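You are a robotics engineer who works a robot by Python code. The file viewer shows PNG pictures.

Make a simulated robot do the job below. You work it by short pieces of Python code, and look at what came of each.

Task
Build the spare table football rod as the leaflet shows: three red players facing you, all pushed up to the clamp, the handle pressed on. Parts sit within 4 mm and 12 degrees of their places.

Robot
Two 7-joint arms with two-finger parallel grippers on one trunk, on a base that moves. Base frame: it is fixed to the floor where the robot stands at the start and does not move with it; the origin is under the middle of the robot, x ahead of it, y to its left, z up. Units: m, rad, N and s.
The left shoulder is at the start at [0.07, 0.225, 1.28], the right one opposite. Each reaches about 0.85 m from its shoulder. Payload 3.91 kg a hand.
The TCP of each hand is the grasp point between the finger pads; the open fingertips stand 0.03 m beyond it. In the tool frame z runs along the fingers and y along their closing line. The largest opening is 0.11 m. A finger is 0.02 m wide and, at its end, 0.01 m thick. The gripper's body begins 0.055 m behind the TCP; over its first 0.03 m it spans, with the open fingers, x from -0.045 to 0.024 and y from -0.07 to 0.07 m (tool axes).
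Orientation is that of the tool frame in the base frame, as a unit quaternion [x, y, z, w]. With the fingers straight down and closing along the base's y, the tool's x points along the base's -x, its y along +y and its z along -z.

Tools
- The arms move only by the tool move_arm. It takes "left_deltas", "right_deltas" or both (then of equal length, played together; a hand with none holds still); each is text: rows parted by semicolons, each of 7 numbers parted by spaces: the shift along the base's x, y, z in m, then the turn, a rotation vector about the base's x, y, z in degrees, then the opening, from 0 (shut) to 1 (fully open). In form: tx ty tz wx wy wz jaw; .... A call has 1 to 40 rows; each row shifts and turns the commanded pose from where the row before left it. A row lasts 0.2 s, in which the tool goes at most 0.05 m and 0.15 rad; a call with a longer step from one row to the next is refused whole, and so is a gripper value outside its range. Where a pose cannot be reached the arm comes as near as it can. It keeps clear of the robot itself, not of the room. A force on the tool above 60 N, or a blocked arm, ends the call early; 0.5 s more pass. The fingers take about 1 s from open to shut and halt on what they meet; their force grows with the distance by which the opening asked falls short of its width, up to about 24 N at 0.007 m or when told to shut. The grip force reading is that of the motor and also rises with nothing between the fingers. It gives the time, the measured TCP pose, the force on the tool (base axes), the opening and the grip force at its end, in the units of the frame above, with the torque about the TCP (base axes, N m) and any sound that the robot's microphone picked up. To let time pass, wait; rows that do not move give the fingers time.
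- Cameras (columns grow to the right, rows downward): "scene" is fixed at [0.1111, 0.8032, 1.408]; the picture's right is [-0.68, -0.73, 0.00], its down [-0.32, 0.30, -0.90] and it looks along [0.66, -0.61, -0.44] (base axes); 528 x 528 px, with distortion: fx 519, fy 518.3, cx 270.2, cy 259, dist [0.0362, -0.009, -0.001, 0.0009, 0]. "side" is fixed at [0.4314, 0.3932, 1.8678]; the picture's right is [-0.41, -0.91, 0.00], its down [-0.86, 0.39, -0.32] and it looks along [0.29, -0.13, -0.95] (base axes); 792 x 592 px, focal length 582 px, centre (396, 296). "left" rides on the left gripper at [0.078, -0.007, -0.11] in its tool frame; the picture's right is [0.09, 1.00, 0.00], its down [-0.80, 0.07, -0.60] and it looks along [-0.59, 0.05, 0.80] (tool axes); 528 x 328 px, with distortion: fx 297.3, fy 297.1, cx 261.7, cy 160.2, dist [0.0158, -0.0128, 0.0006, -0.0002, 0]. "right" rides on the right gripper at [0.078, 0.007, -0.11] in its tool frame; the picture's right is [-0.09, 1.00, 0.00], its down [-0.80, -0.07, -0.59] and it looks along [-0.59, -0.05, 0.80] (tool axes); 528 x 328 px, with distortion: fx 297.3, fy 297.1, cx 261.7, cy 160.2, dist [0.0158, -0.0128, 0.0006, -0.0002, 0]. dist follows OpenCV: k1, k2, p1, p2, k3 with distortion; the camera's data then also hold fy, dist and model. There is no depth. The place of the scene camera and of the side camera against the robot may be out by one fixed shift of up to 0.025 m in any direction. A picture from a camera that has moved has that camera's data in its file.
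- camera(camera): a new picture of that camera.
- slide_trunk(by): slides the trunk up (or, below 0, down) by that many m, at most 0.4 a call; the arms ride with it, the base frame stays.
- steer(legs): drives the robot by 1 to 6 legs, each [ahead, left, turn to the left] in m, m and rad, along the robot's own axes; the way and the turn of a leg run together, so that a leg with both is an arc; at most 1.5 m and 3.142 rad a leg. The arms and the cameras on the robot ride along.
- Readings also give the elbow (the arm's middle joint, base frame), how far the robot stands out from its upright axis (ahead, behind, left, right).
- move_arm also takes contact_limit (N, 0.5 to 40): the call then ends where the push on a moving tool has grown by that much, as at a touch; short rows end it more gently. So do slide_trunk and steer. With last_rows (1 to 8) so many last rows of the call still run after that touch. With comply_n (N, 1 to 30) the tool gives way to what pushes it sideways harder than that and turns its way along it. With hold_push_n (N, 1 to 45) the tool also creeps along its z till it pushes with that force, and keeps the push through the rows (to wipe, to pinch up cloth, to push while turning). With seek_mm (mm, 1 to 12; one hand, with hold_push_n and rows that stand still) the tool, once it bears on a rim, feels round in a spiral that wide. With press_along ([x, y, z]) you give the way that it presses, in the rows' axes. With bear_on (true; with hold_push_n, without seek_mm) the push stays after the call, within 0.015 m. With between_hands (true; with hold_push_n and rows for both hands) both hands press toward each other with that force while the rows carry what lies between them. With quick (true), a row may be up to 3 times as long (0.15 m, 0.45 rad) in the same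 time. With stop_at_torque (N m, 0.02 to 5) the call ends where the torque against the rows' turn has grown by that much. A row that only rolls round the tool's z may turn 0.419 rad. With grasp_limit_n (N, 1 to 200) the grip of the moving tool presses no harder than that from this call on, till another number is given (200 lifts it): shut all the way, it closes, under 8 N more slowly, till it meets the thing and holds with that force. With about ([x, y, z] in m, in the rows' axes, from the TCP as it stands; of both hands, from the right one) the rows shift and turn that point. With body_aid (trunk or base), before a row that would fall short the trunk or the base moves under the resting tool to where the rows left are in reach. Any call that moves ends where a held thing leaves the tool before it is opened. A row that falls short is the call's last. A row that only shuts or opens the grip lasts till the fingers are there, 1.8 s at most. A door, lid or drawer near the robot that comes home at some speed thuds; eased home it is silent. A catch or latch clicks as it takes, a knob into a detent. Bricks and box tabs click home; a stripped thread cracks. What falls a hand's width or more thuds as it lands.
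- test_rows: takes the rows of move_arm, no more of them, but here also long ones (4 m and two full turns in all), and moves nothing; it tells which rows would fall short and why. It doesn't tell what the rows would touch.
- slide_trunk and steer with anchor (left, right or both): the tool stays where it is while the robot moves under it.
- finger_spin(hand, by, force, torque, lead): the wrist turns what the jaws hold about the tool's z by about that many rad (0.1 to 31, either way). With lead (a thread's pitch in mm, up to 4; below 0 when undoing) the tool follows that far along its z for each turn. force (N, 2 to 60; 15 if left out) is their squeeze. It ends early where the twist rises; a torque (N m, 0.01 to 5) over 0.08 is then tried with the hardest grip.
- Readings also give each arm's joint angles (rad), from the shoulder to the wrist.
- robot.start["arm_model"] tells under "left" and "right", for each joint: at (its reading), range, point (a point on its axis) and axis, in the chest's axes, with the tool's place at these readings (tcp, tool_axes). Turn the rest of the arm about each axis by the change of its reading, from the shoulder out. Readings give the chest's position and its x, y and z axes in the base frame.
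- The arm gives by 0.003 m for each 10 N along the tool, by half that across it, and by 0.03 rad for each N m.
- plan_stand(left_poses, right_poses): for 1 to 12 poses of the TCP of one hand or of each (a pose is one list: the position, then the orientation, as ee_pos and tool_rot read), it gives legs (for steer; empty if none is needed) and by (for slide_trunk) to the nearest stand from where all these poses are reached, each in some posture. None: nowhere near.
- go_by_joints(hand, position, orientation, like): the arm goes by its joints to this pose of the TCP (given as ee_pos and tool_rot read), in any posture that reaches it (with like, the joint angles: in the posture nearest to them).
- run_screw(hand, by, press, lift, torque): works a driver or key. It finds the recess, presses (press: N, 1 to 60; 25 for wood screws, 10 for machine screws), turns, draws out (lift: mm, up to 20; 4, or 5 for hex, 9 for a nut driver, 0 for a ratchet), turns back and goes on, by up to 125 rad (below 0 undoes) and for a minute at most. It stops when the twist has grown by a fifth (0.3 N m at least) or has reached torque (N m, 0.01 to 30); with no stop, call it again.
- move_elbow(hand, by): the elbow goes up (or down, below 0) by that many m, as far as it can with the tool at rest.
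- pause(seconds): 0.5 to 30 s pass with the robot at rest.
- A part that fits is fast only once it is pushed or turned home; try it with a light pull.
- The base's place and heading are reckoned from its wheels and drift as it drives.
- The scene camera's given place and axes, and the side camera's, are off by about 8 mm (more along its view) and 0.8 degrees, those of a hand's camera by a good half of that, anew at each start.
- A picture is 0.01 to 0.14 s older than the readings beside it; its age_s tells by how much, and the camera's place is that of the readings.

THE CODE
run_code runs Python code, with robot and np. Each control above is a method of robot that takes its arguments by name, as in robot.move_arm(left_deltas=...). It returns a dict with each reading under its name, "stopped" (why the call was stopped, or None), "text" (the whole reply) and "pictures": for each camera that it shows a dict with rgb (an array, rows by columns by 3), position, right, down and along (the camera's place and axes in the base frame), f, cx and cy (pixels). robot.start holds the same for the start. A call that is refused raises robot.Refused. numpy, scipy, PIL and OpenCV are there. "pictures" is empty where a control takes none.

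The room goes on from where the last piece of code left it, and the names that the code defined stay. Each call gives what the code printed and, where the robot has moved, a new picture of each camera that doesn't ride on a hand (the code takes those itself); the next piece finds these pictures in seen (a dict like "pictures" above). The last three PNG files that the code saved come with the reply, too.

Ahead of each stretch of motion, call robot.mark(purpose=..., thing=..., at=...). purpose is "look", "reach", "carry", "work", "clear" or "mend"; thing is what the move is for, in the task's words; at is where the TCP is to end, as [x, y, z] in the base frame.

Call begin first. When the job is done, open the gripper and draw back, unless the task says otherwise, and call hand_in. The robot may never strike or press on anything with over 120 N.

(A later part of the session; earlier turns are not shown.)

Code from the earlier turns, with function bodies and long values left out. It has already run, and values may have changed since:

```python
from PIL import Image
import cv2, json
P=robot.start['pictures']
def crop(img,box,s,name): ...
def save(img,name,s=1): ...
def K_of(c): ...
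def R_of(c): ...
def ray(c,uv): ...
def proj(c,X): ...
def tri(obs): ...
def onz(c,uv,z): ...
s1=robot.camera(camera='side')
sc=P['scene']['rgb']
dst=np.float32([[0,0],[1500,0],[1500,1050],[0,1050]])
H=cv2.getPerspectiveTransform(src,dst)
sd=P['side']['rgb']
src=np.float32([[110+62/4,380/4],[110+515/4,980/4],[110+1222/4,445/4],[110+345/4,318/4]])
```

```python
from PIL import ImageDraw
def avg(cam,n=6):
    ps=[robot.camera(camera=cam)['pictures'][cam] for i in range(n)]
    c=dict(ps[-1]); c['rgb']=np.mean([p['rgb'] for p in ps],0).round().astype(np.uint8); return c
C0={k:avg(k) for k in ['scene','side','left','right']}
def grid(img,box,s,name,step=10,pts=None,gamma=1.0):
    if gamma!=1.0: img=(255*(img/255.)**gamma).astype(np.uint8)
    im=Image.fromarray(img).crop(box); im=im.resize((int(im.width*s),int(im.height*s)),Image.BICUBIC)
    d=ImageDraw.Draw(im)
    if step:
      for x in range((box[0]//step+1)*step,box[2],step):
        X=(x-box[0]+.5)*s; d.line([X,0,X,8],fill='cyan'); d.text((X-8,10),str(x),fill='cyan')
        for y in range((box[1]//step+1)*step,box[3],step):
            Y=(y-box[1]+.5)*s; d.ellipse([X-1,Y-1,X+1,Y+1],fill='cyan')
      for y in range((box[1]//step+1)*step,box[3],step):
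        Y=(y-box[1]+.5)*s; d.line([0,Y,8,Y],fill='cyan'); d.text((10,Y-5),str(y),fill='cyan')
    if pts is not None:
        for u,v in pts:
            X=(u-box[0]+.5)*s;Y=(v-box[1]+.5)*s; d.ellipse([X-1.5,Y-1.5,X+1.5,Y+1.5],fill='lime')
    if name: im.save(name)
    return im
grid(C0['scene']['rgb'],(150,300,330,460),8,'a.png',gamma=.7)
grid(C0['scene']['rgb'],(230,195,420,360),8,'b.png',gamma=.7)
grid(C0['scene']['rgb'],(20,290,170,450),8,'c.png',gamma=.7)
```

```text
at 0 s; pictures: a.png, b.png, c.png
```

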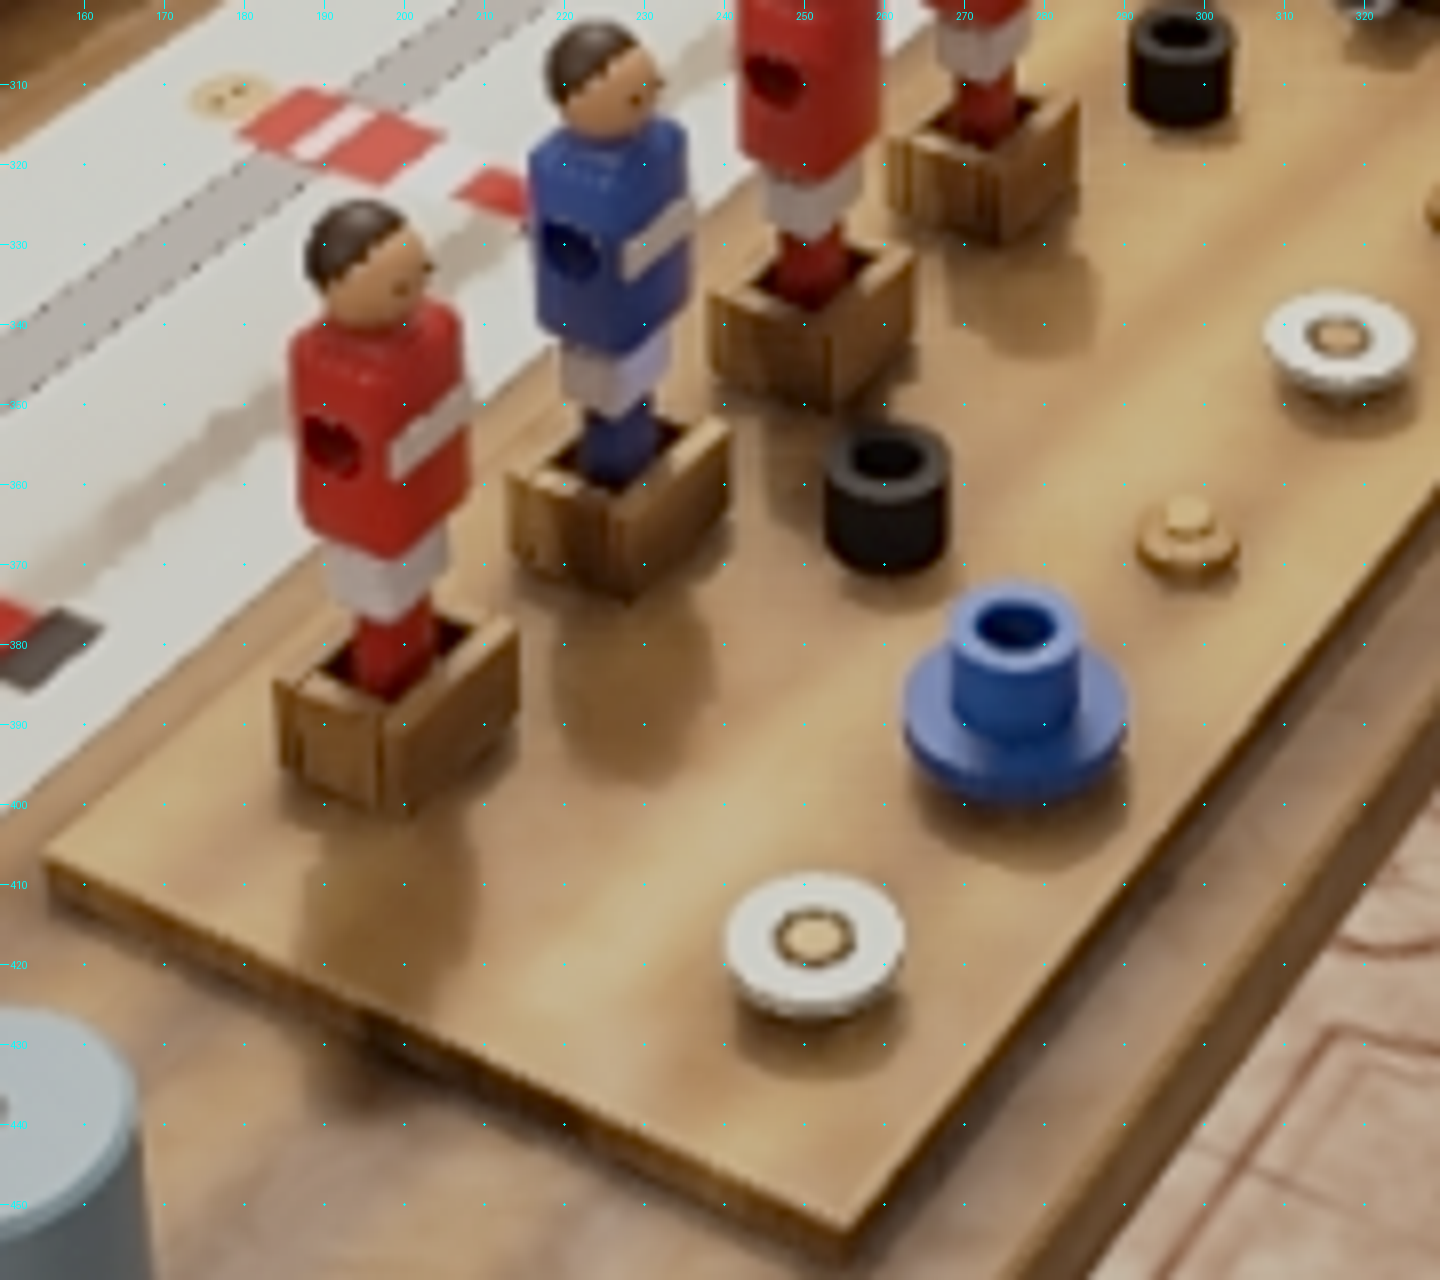

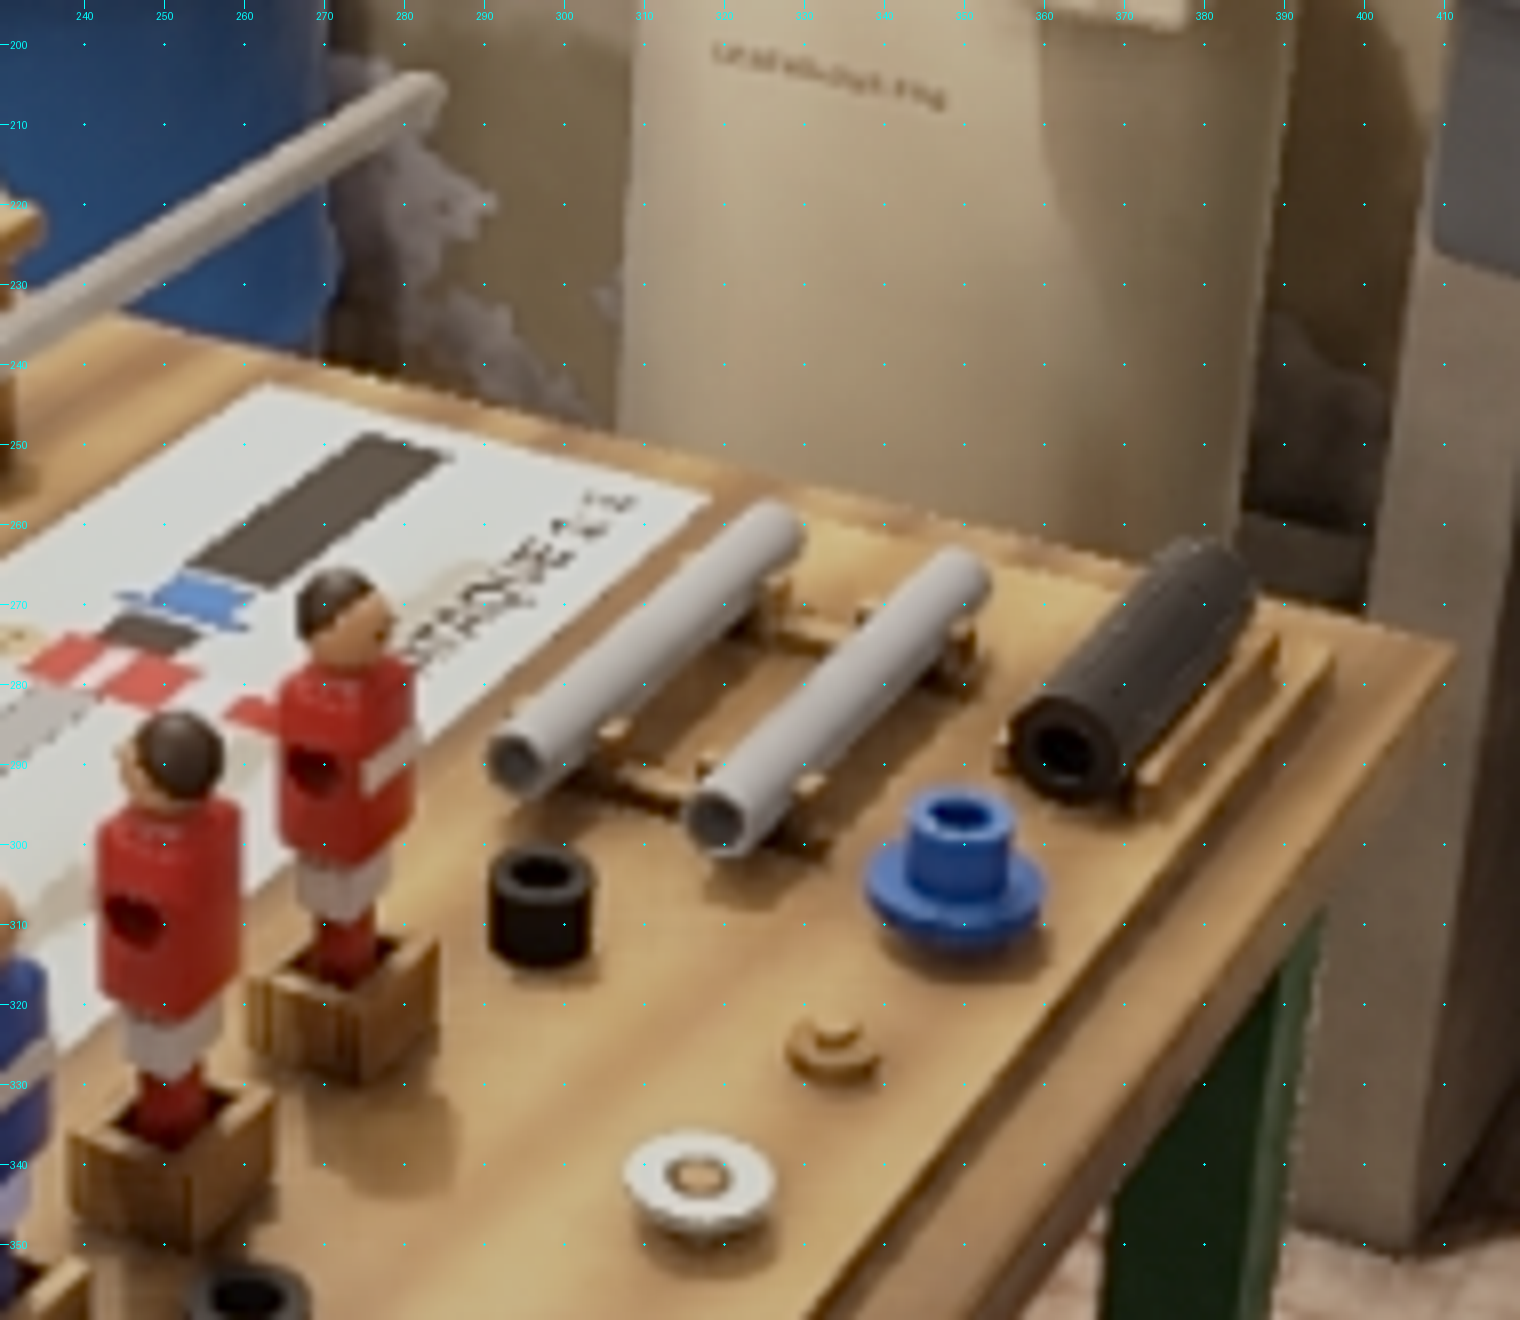

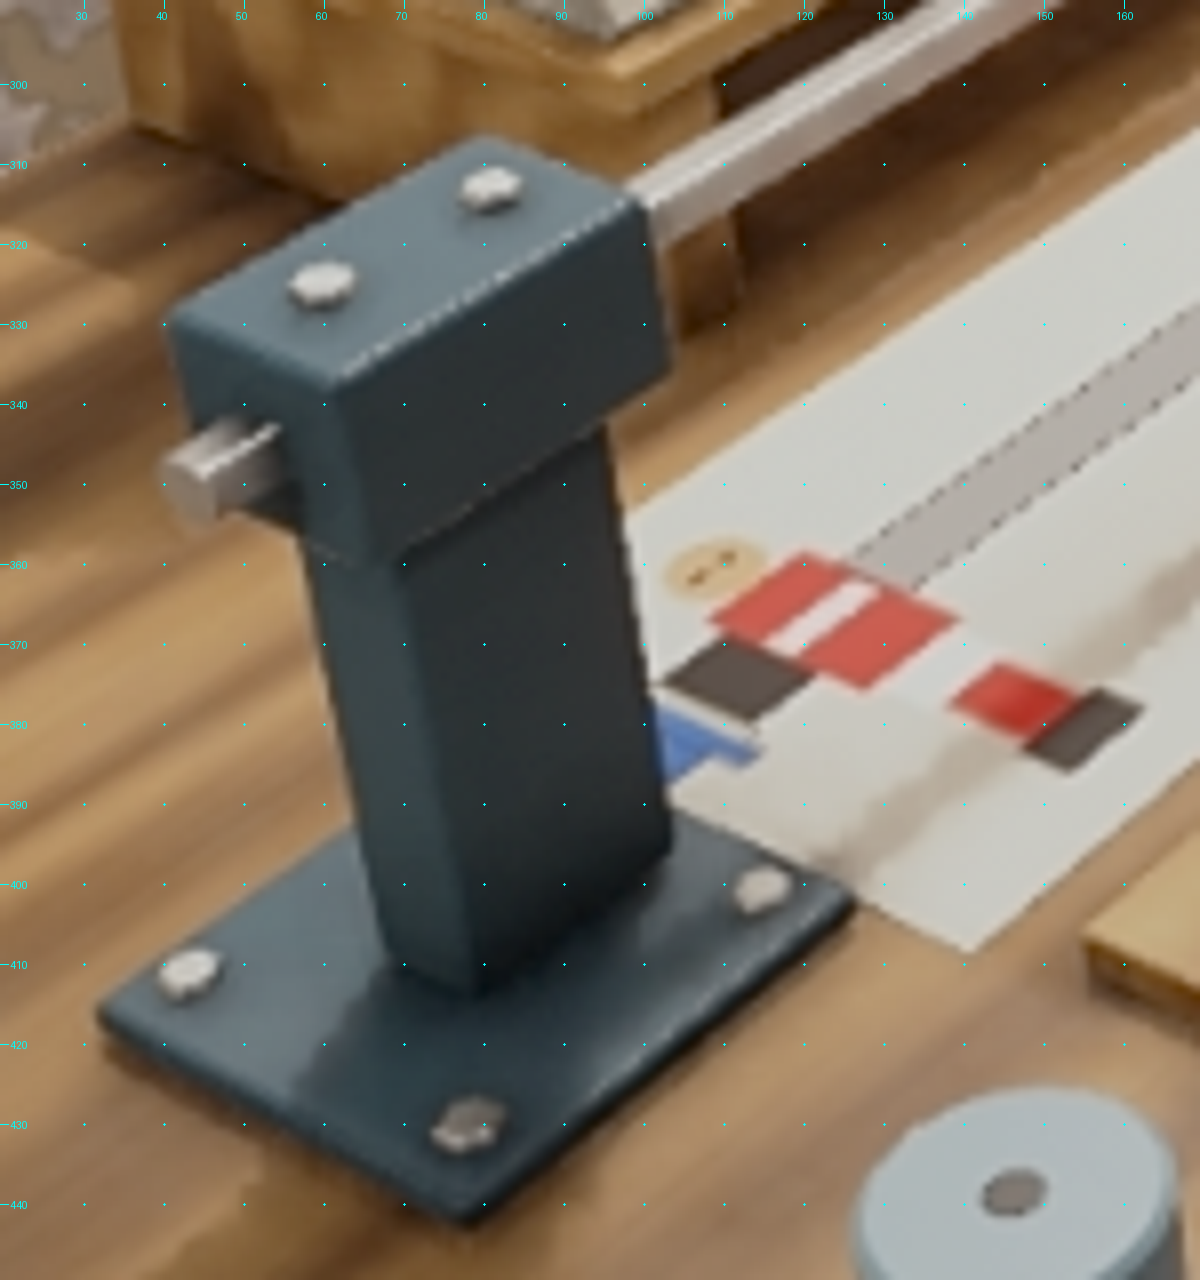

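```python
grid(C0['side']['rgb'],(265,290,455,480),8,'a.png')
grid(C0['side']['rgb'],(390,115,610,335),7,'b.png')
grid(C0['side']['rgb'],(160,290,310,490),7,'c.png')
```

```text
at 0 s; pictures: a.png, b.png, c.png
```

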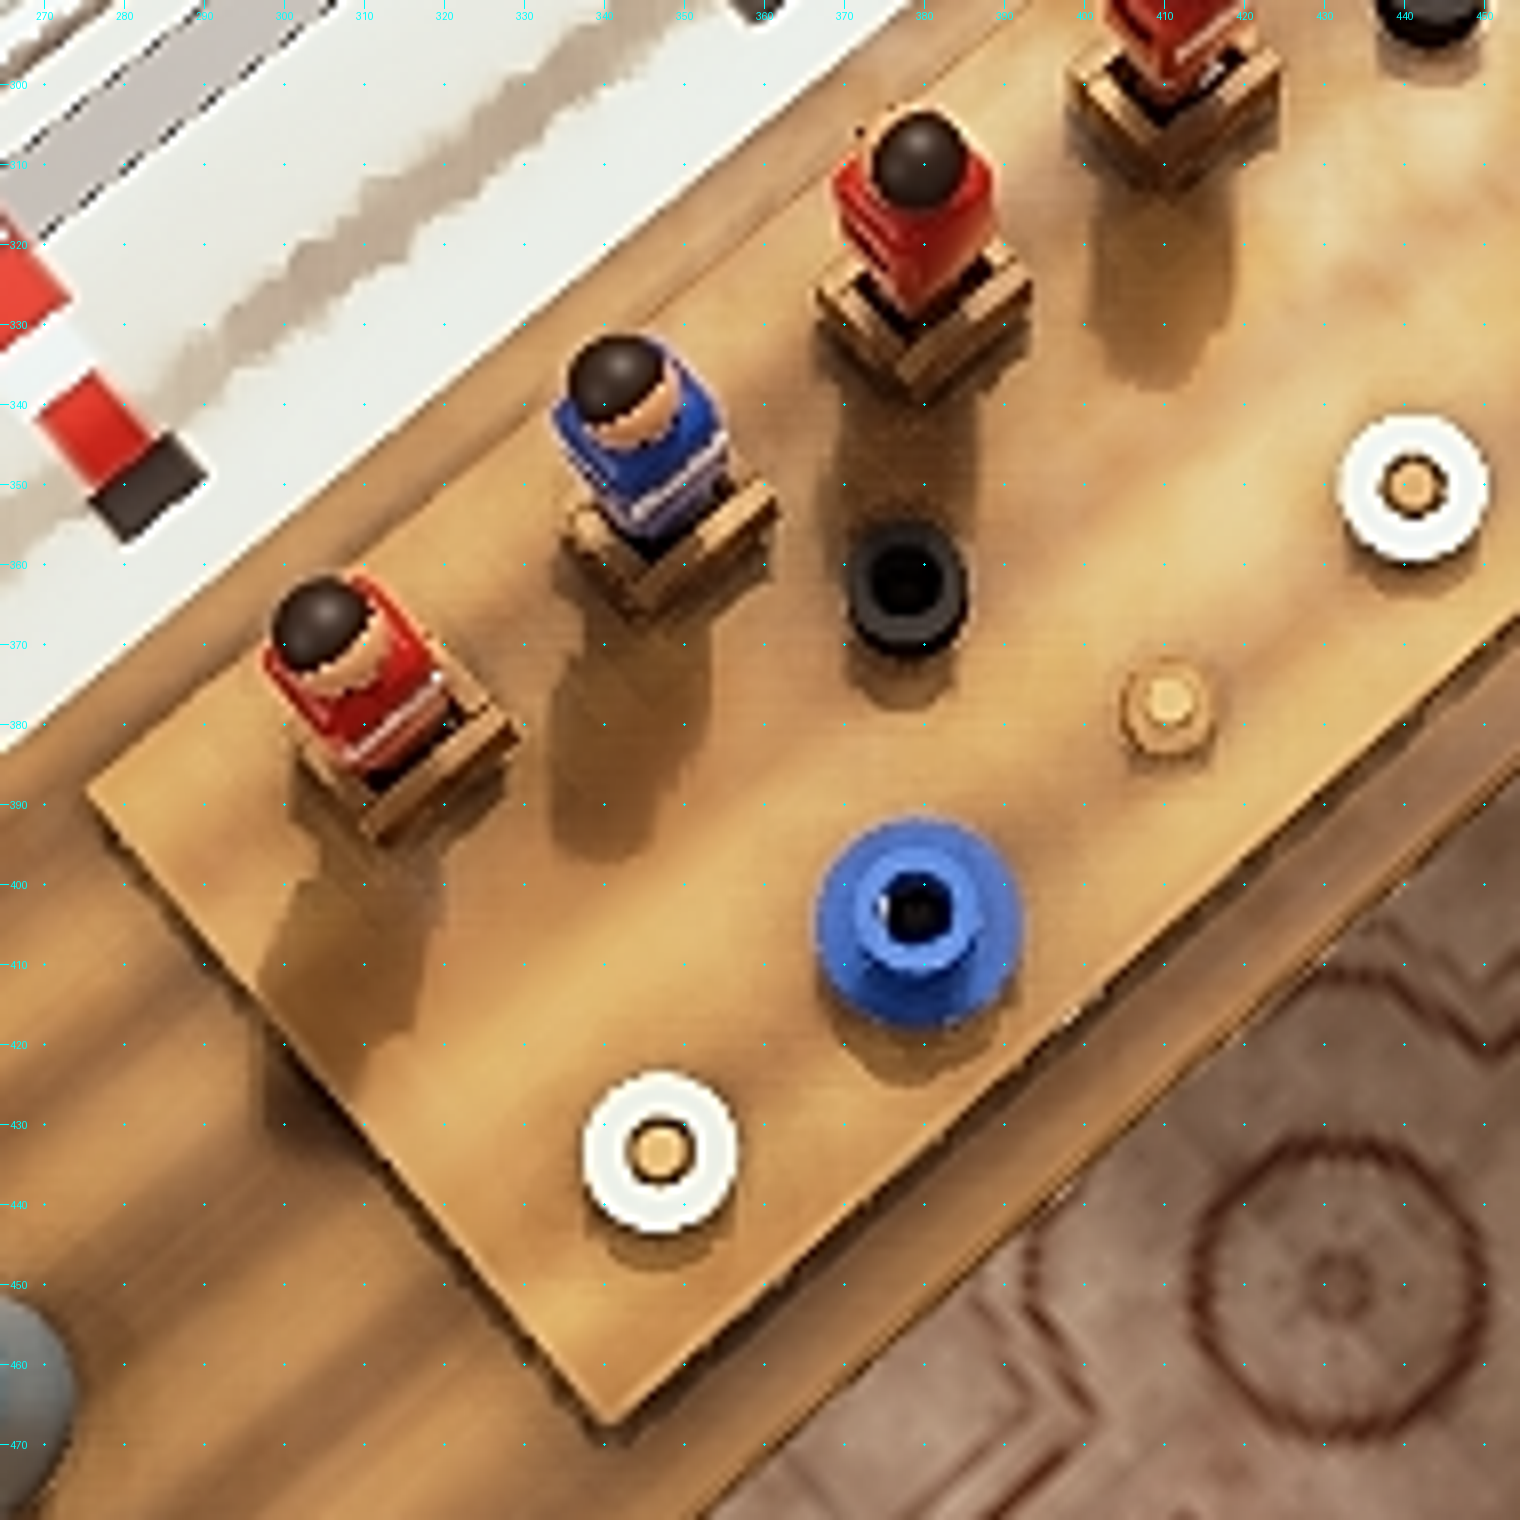

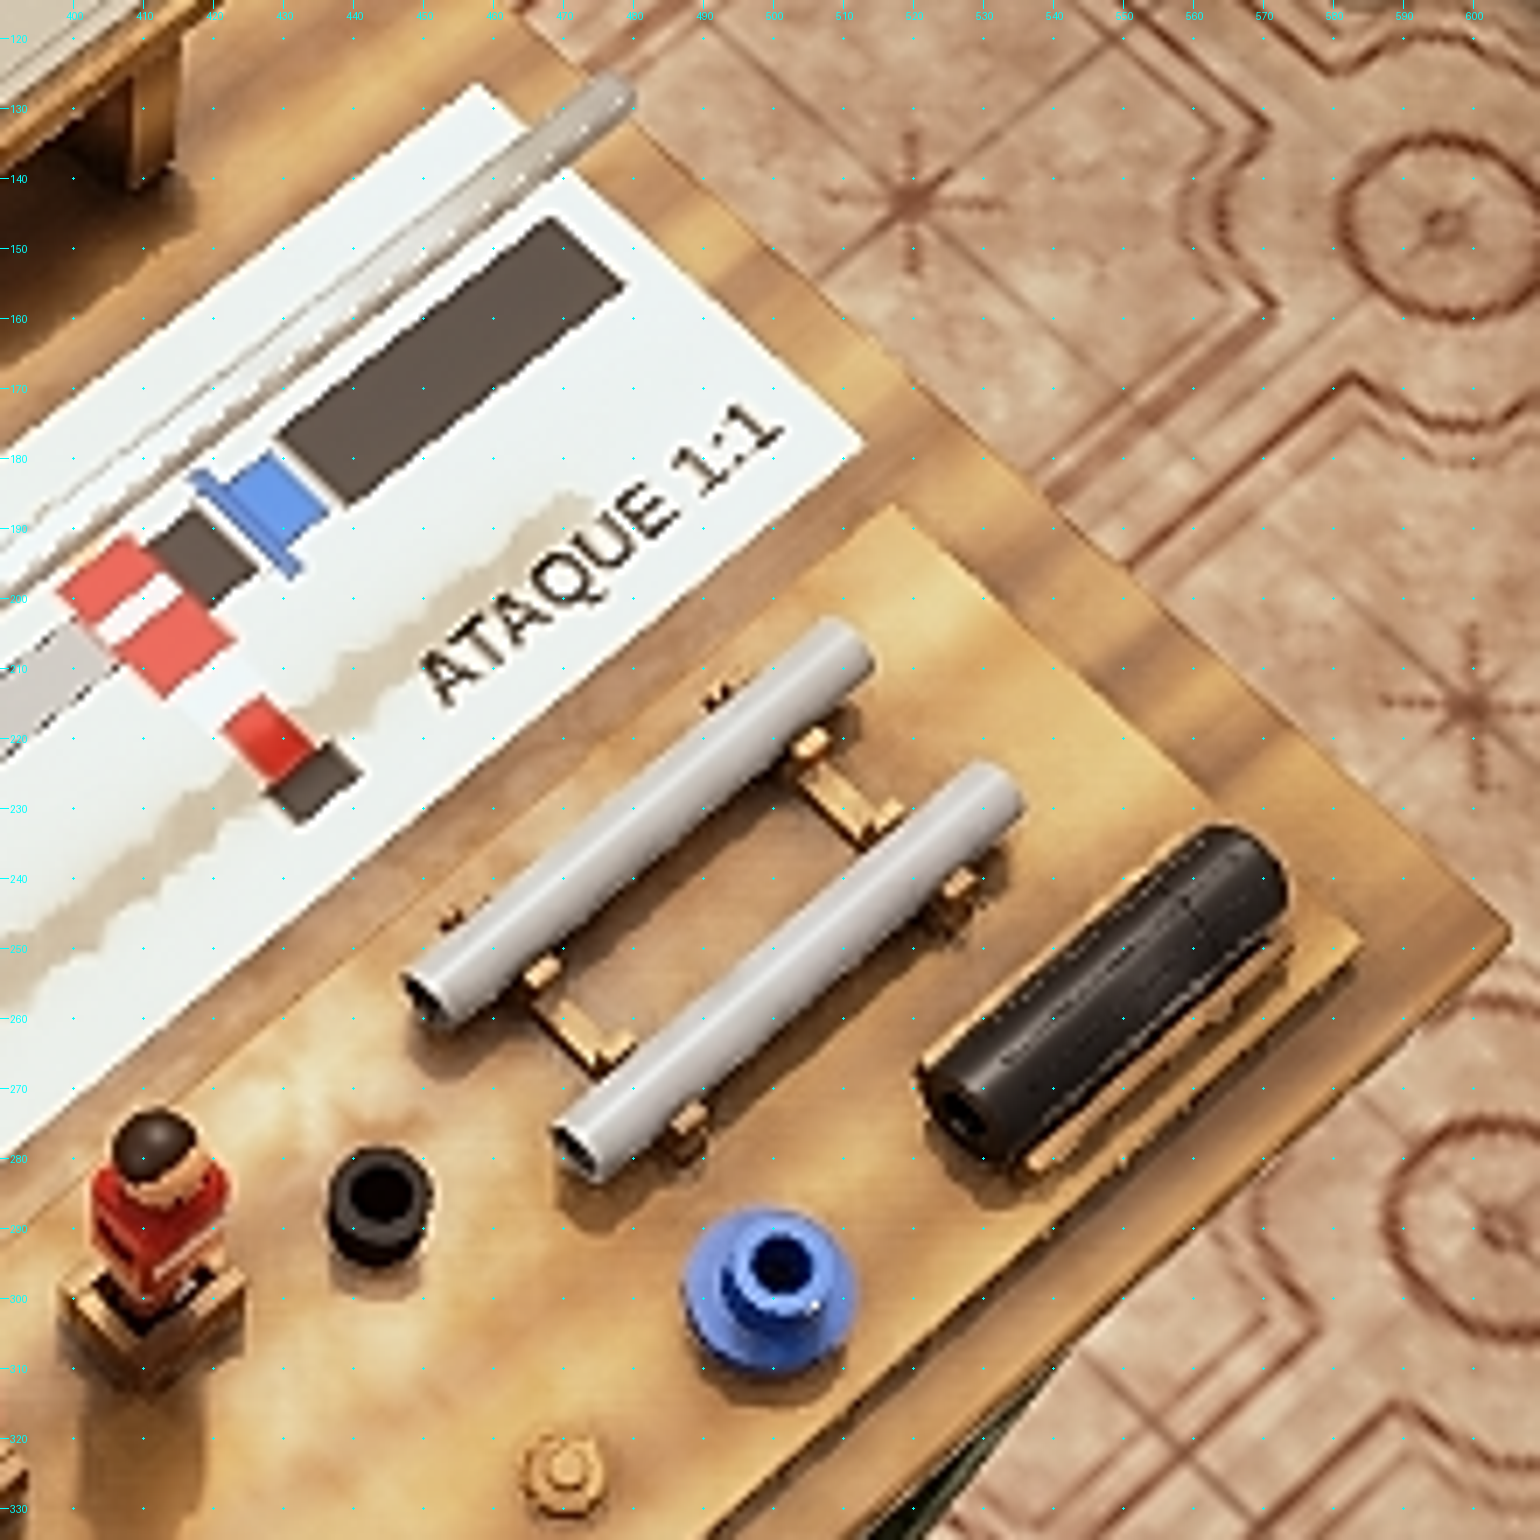

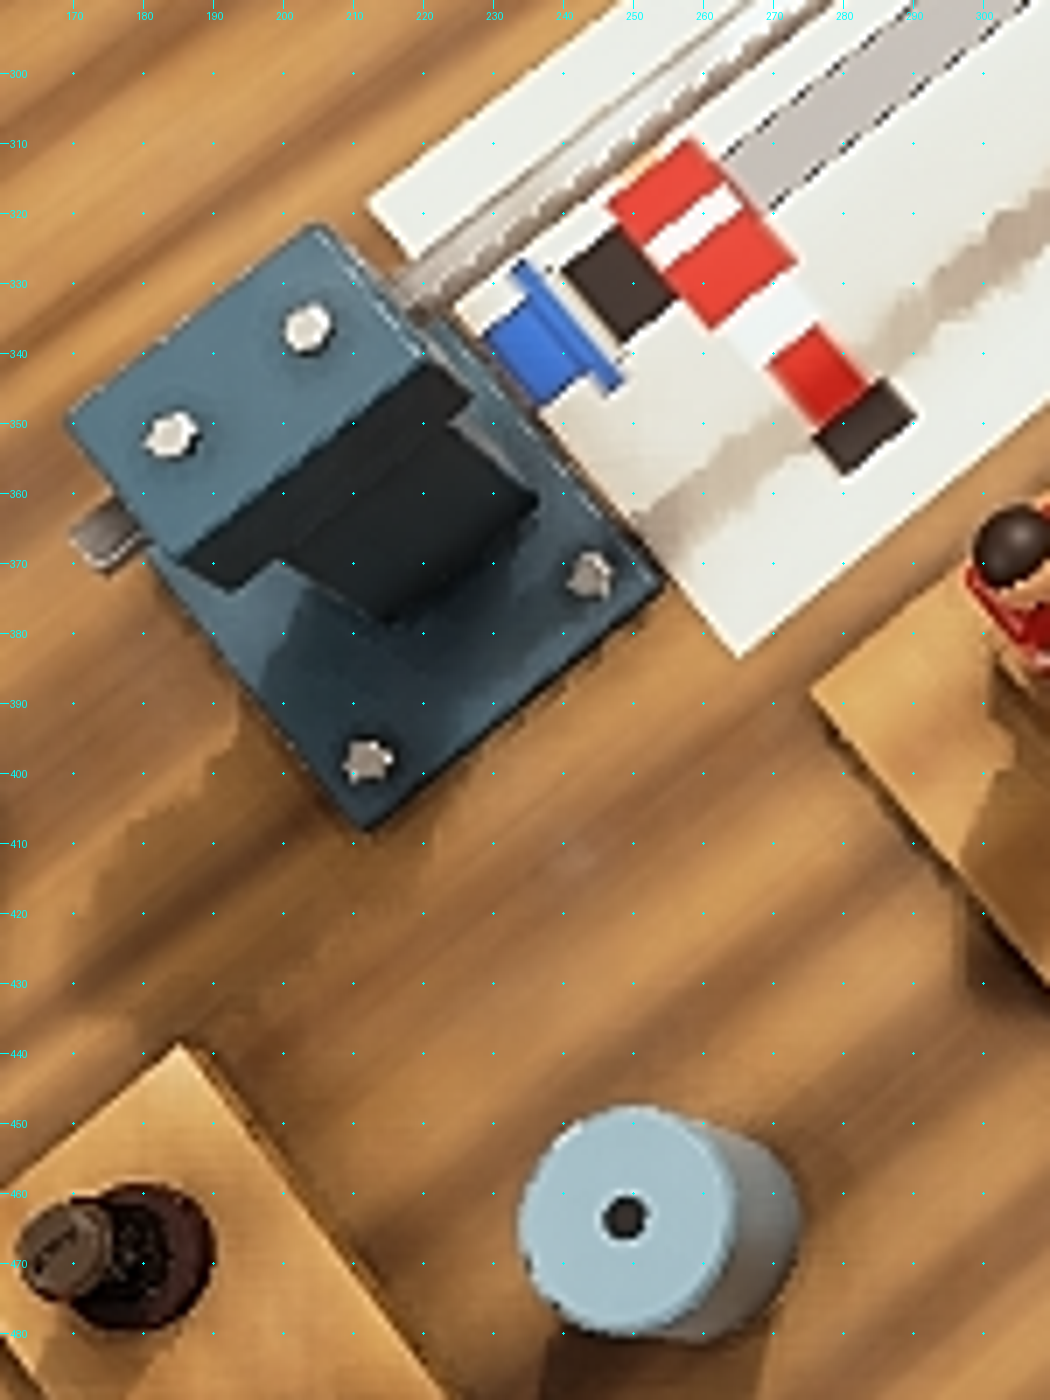

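```python
grid(C0['left']['rgb'],(135,100,365,215),7,'a.png')
grid(C0['right']['rgb'],(180,70,410,215),7,'b.png')
grid(C0['right']['rgb'],(360,10,528,180),8,'c.png')
```

```text
at 0 s; pictures: a.png, b.png, c.png
```

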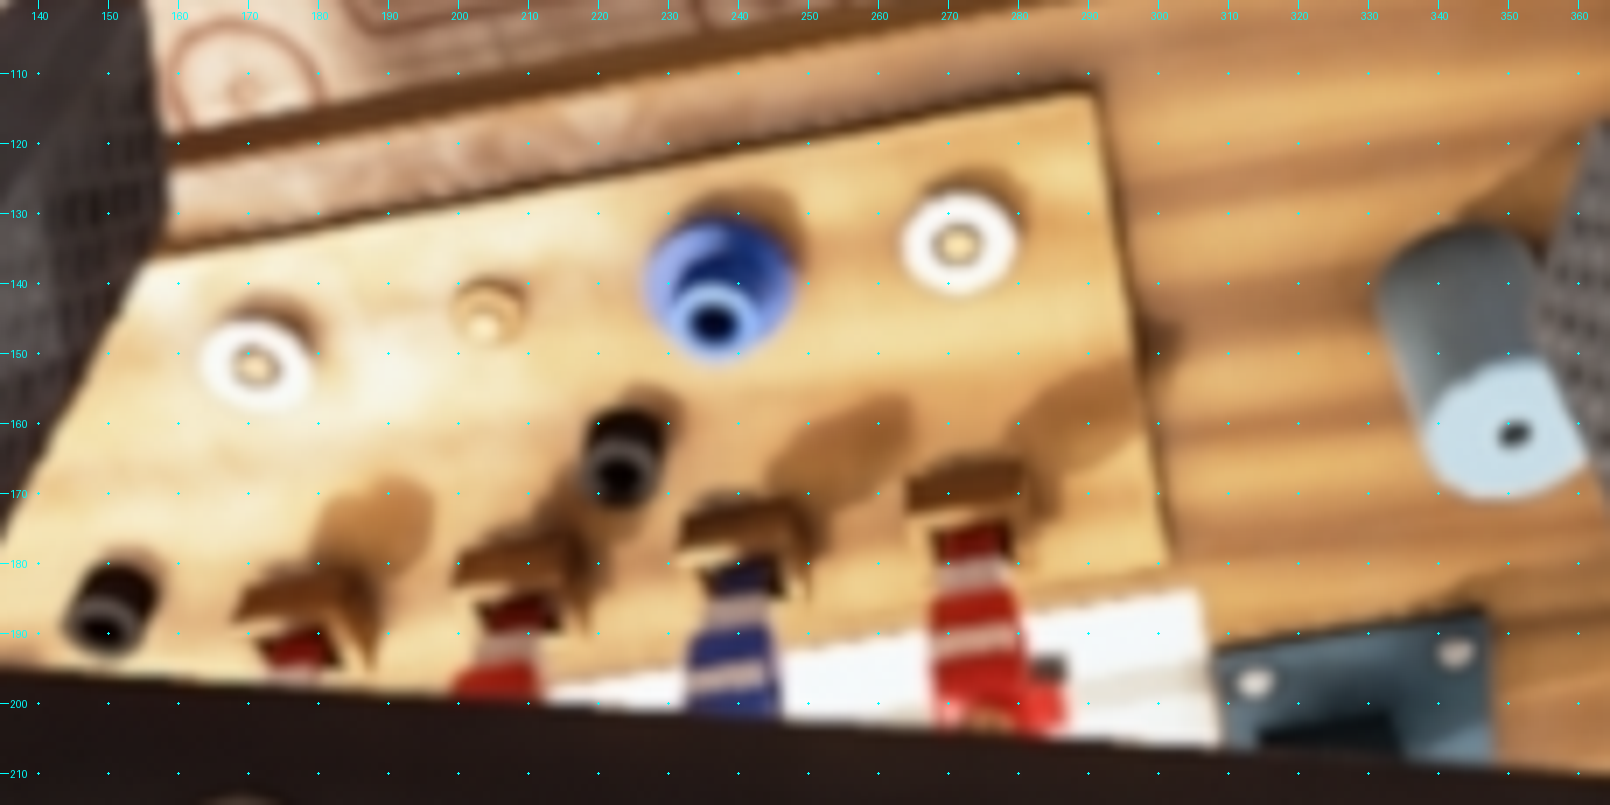

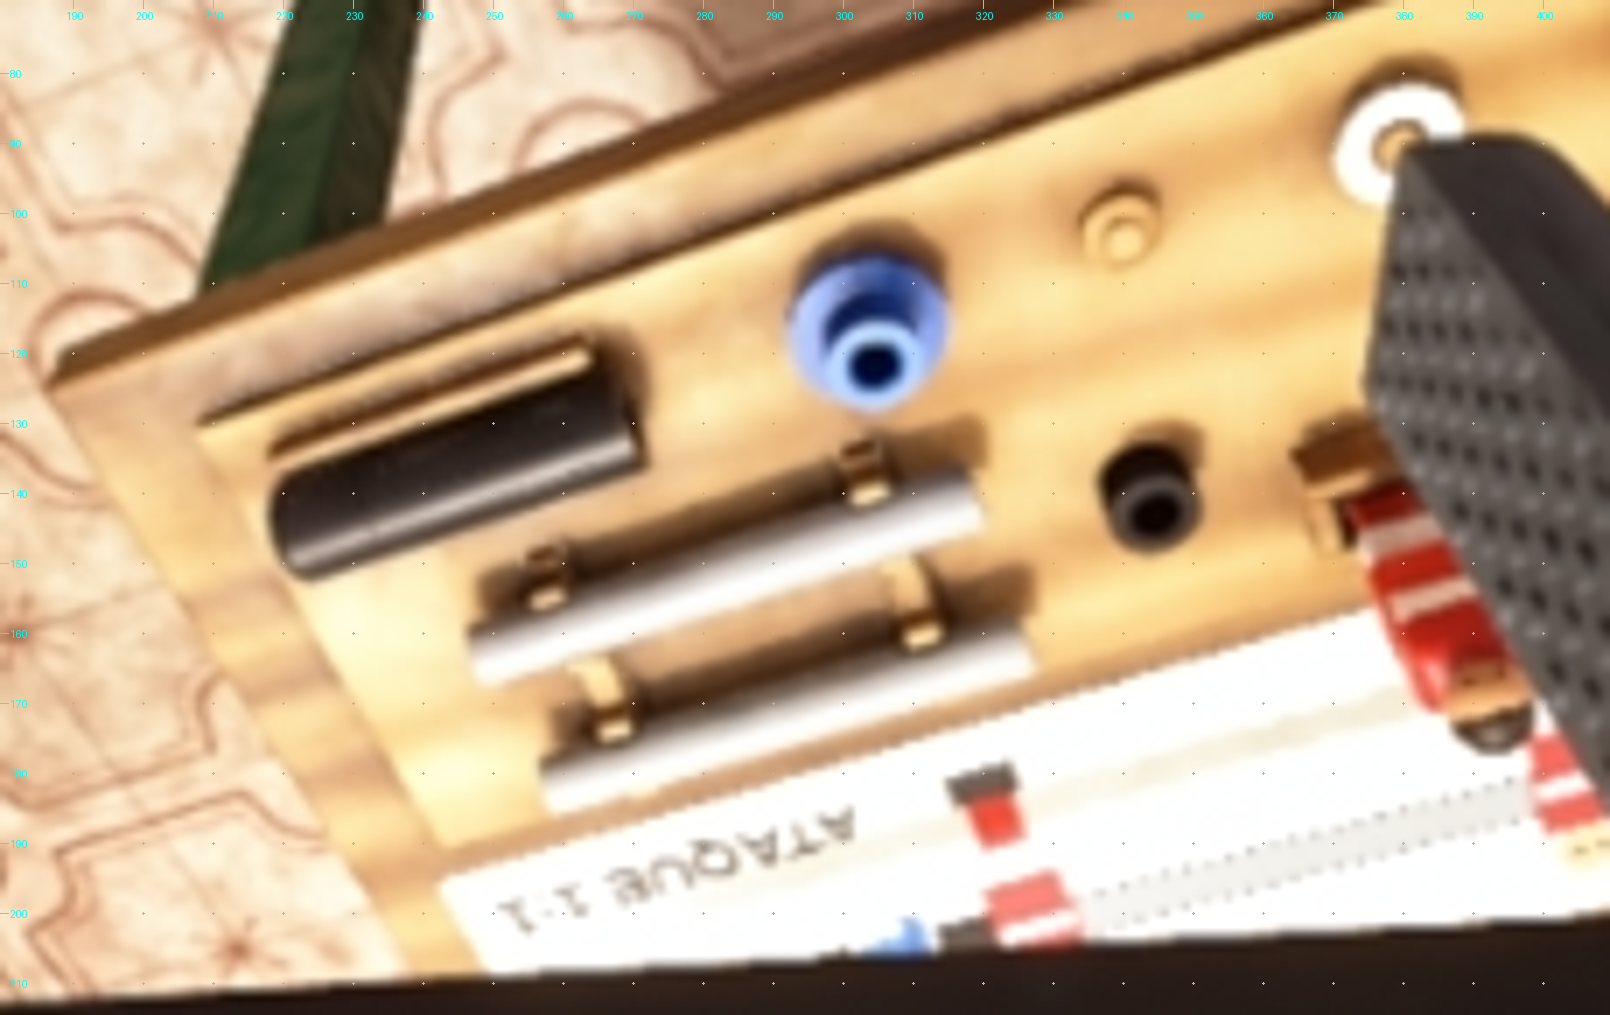

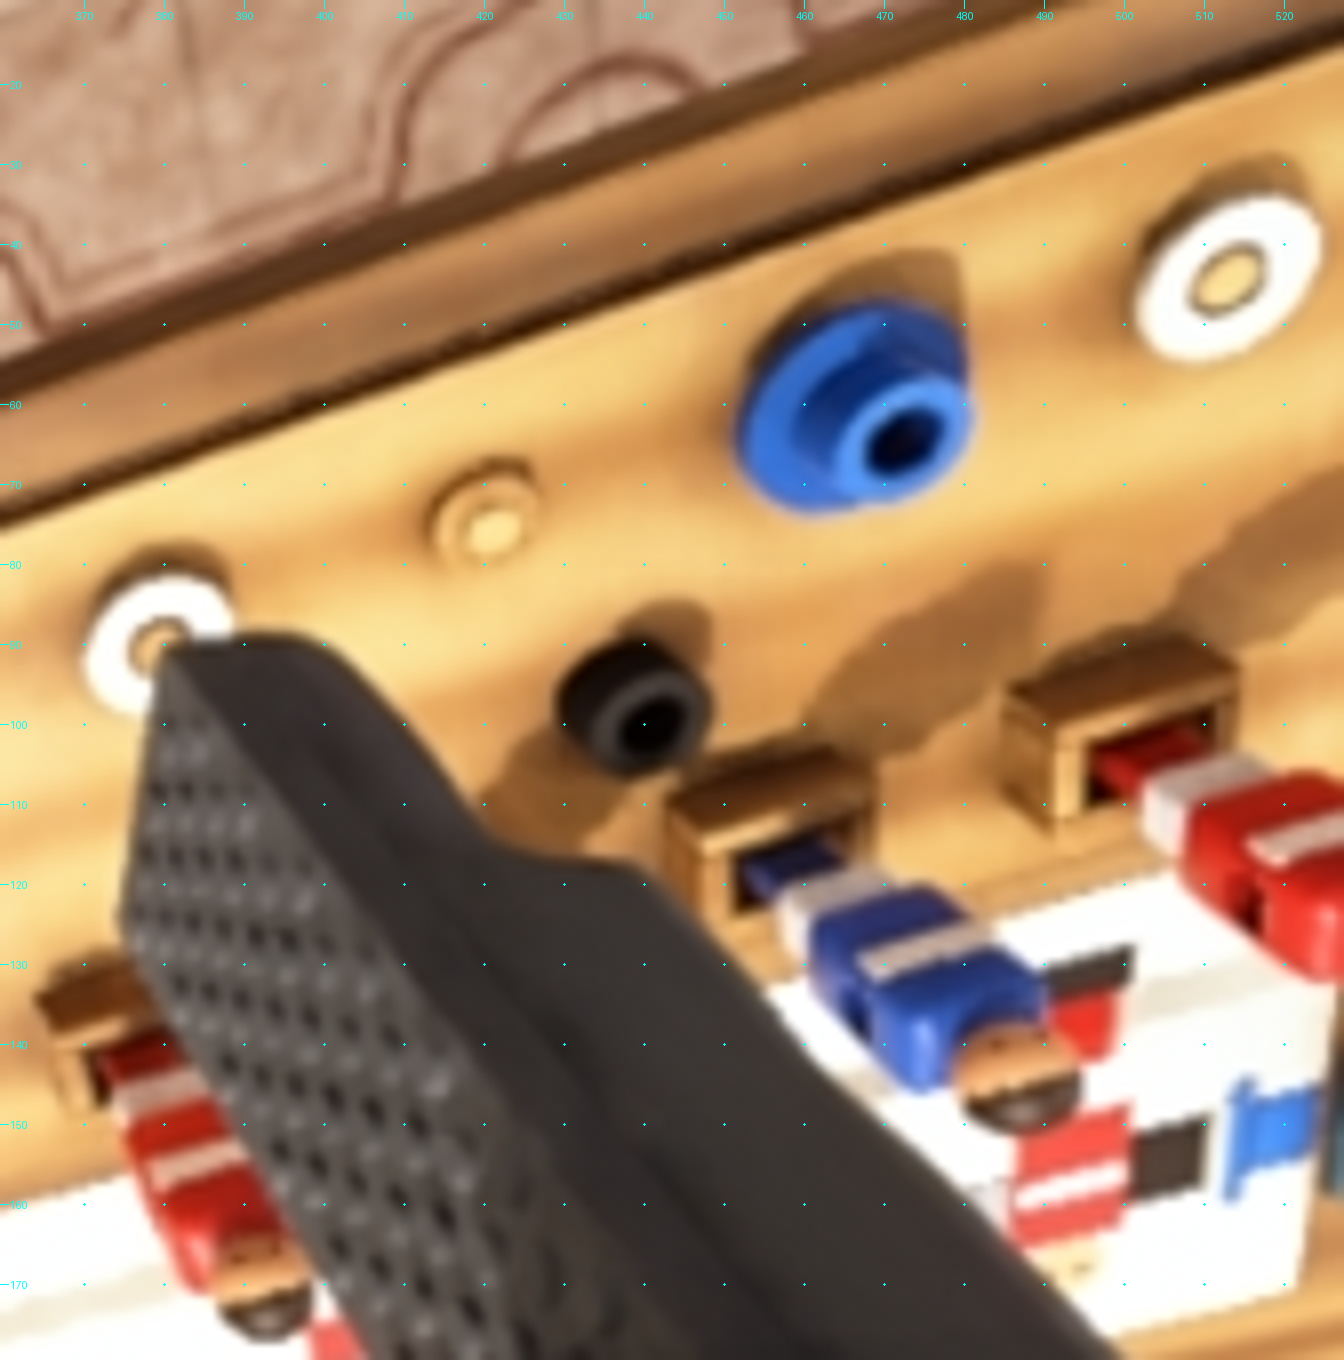

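```python
from scipy.spatial.transform import Rotation as Rot
from scipy.optimize import least_squares
np.set_printoptions(precision=4,suppress=True,linewidth=160)
def z2(box,s,d): return {k:(box[0]+v[0]/s-.5,box[1]+v[1]/s-.5) for k,v in d.items()}
OBS=[]  # (camname, camdict, {pt:uv})
o={}
o.update(z2((150,300),8,dict(W1=(815,937),B1=(1016,627),G1=(1188,514),W2=(1338,337),K1=(887,459),TBL=(43,853),TFL=(846,1229))))
o.update(z2((230,195),8,dict(K2=(540,872),B2=(960,814),G2=(834,1028),PBR=(266,381),PFR=(714,497),TFR=(1336,657),TC=(1458,648),TIP=(432,88))))
o.update(z2((20,290),8,dict(CL=(322,282),CR=(491,186),BFL=(468,1120),BFR=(763,887),PFL=(970,954),CY=(1014,1192),STUB=(190,487))))
OBS.append(('scene',C0['scene'],o))
o={}
o.update(z2((265,290),8,dict(W1=(660,1152),B1=(917,908),G1=(1167,700),W2=(1413,486),K1=(907,583),TBL=(85,792),TFL=(608,1426))))
o.update(z2((390,115),7,dict(K2=(382,1193),B2=(779,1265),G2=(567,1468),PBR=(478,82),PFR=(866,442),TFR=(1364,938),TC=(1512,932),TIP=(622,88))))
o.update(z2((160,290),7,dict(CL=(171,435),CR=(307,327),BFL=(367,760),BFR=(590,573),PFL=(738,659),CY=(625,1217),STUB=(88,553))))
OBS.append(('side',C0['side'],o))
OBS.append(('left',C0['left'],z2((135,100),7,dict(W1=(958,245),B1=(713,323),G1=(484,326),W2=(256,368),K1=(619,474),K2=(102,630),TFL=(1093,94),PFL=(1198,590),BFR=(1254,683),BFL=(1456,654),CY=(1515,434)))))
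o=z2((180,70),7,dict(B2=(874,365),G2=(1124,239),K2=(1154,512),TFR=(197,430),TC=(48,388),PFR=(438,880)))
o.update(z2((360,10),8,dict(W1=(1228,279),B1=(904,441),G1=(494,529),K1=(650,722),W2=(162,648))))
OBS.append(('right',C0['right'],o))
CAMS=['scene','side','left','right']
def corr(c,e):
    R=R_of(c); d=dict(c)
    d['position']=np.array(c['position'])+R.T@e[:3]
    R2=Rot.from_rotvec(e[3:6]).as_matrix().T@R
    d['right'],d['down'],d['along']=R2
    return d
SAMEZ=[['W1','W2'],['B1','B2'],['K1','K2'],['G1','G2'],['TBL','TFL','TFR'],['PBR','PFR','PFL','TC'],['CL','CR'],['BFL','BFR']]
def BA(OBS,extra=None,sig=0.35):
    names=sorted({k for _,_,o in OBS for k in o if sum(k in oo for _,_,oo in OBS)>1})
    X0=np.array([tri([(c,o[k]) for _,c,o in OBS if k in o])[0] for k in names])
    def unpack(p):
        E={n:p[6*i:6*i+6] for i,n in enumerate(CAMS)}; sh=p[24:27]; X=dict(zip(names,p[27:].reshape(-1,3))); return E,sh,X
    def cc(n,c,E,sh):
        d=corr(c,E[n])
        if n in('scene','side'): d['position']=d['position']+sh
        return d
    def res(p,detail=False):
        E,sh,X=unpack(p); r=[]; det=[]
        for n,c,o in OBS:
            ks=[k for k in o if k in X]
            e=proj(cc(n,c,E,sh),[X[k] for k in ks])-np.array([o[k] for k in ks]); r.append(e.ravel()/sig); det.append((n,dict(zip(ks,e.round(1).tolist()))))
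        for n in CAMS:
            s=1 if n in('scene','side') else .55
            r.append(E[n]/(s*np.array([.005,.005,.008,.008,.008,.008])))
        r.append(sh/.012)
        for g in SAMEZ:
            z=np.array([X[k][2] for k in g]); r.append((z-z.mean())/.0003)
        if extra: r.append(np.array(extra(X,E)))
        return det if detail else np.concatenate(r)
    s=least_squares(res,np.r_[np.zeros(27),X0.ravel()],loss='soft_l1',f_scale=2,x_scale=.001)
    E,sh,X=unpack(s.x)
    cov=np.linalg.inv(s.jac.T@s.jac); sd=np.sqrt(np.diag(cov))
    return E,sh,X,res(s.x,True),dict(zip(names,sd[27:].reshape(-1,3)))
E,SH,X,det,SD=BA(OBS)
def cal(n,c):
    d=corr(c,E[n])
    if n in('scene','side'): d['position']=d['position']+SH
    return d
print(E,SH)
for k in X: print(k,X[k],SD[k])
for d in det: print(d)
```

```text
{'scene': array([-0.0015, -0.001 ,  0.005 , -0.0001,  0.0018, -0.0135]), 'side': array([-0.0003,  0.0033, -0.0022, -0.0061,  0.0013,  0.0083]), 'left': array([ 0.0002,  0.    , -0.0058,  0.0003,  0.0032, -0.0025]), 'right': array([-0.0003,  0.0001,  0.0061, -0.0047, -0.007 , -0.0006])} [-0.0017  0.0074 -0.0008]
B1 [0.5629 0.372  0.8959] [0.0041 0.0028 0.0061]
B2 [0.6455 0.0992 0.8959] [0.0047 0.003  0.0061]
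BFL [0.6958 0.6279 0.8639] [0.0052 0.0045 0.0065]
BFR [0.716  0.562  0.8639] [0.0053 0.004  0.0065]
CL [0.7408 0.611  1.0088] [0.0053 0.0044 0.0053]
CR [0.7512 0.5766 1.0087] [0.0054 0.0041 0.0053]
CY [0.5585 0.5947 0.9271] [0.0042 0.0041 0.0059]
G1 [0.5837 0.3039 0.875 ] [0.0043 0.0026 0.0063]
G2 [0.6248 0.1673 0.8749] [0.0046 0.0028 0.0063]
K1 [0.6292 0.3449 0.8835] [0.0046 0.0028 0.0062]
K2 [0.7081 0.1794 0.8835] [0.0052 0.0028 0.0062]
PBR [ 1.0111 -0.0037  0.8553] [0.0083 0.0045 0.0066]
PFL [0.683  0.5378 0.8552] [0.0051 0.0038 0.0066]
PFR [ 0.8596 -0.0494  0.8553] [0.0068 0.0045 0.0066]
STUB [0.7311 0.641  0.9865] [0.0053 0.0046 0.0055]
TBL [0.6655 0.5236 0.8633] [0.005  0.0037 0.0064]
TC [ 0.6553 -0.1364  0.8552] [0.0051 0.005  0.0066]
TFL [0.4975 0.4724 0.8635] [0.0038 0.0033 0.0064]
TFR [ 0.6683 -0.0945  0.8633] [0.0051 0.0046 0.0064]
TIP [0.9182 0.017  0.9867] [0.0071 0.004  0.0057]
W1 [0.5423 0.4402 0.8762] [0.0041 0.0031 0.0063]
W2 [0.6042 0.2358 0.8762] [0.0044 0.0026 0.0063]
('scene', {'W1': [-0.0, -0.1], 'B1': [0.0, -0.1], 'G1': [-0.2, 0.0], 'W2': [0.1, -0.1], 'K1': [0.3, 0.2], 'TBL': [-0.0, -0.1], 'TFL': [-0.2, 0.2], 'K2': [0.3, 0.1], 'B2': [0.0, 0.3], 'G2': [0.0, -0.1], 'PBR': [0.0, 0.3], 'PFR': [-0.1, 0.1], 'TFR': [-0.1, -0.6], 'TC': [-0.0, -0.1], 'TIP': [-0.0, -0.0], 'CL': [0.1, 0.1], 'CR': [0.0, -0.0], 'BFL': [0.1, 0.0], 'BFR': [-0.2, -0.0], 'PFL': [0.1, -0.1], 'CY': [-0.0, 0.1], 'STUB': [-0.1, -0.0]})
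('side', {'W1': [0.0, 0.0], 'B1': [-0.1, 0.2], 'G1': [0.2, 0.2], 'W2': [-0.2, -0.1], 'K1': [-0.1, -0.1], 'TBL': [-0.0, 0.1], 'TFL': [-0.1, -0.0], 'K2': [-0.1, -0.1], 'B2': [0.3, -0.3], 'G2': [0.1, -0.1], 'PBR': [0.0, -0.1], 'PFR': [0.0, 0.1], 'TFR': [-0.2, 0.3], 'TC': [0.1, -0.0], 'TIP': [0.0, 0.0], 'CL': [-0.1, -0.0], 'CR': [-0.0, 0.0], 'BFL': [-0.0, -0.2], 'BFR': [0.3, 0.1], 'PFL': [-0.1, 0.0], 'CY': [0.1, 0.0], 'STUB': [0.1, 0.0]})
('left', {'W1': [0.1, -0.1], 'B1': [0.0, 0.2], 'G1': [0.1, -0.0], 'W2': [-0.0, -0.0], 'K1': [-0.0, 0.1], 'K2': [-0.0, -0.0], 'TFL': [-0.4, -0.1], 'PFL': [0.1, -0.1], 'BFR': [0.0, 0.1], 'BFL': [0.2, -0.1], 'CY': [0.0, 0.1]})
('right', {'B2': [0.4, 0.0], 'G2': [0.2, -0.1], 'K2': [0.1, 0.2], 'TFR': [-0.3, -0.1], 'TC': [0.1, -0.0], 'PFR': [-0.1, 0.1], 'W1': [-0.1, 0.0], 'B1': [-0.2, -0.1], 'G1': [-0.1, 0.1], 'K1': [0.1, 0.1], 'W2': [-0.0, -0.2]})
at 0 s; pictures: none, as the robot has not moved
```

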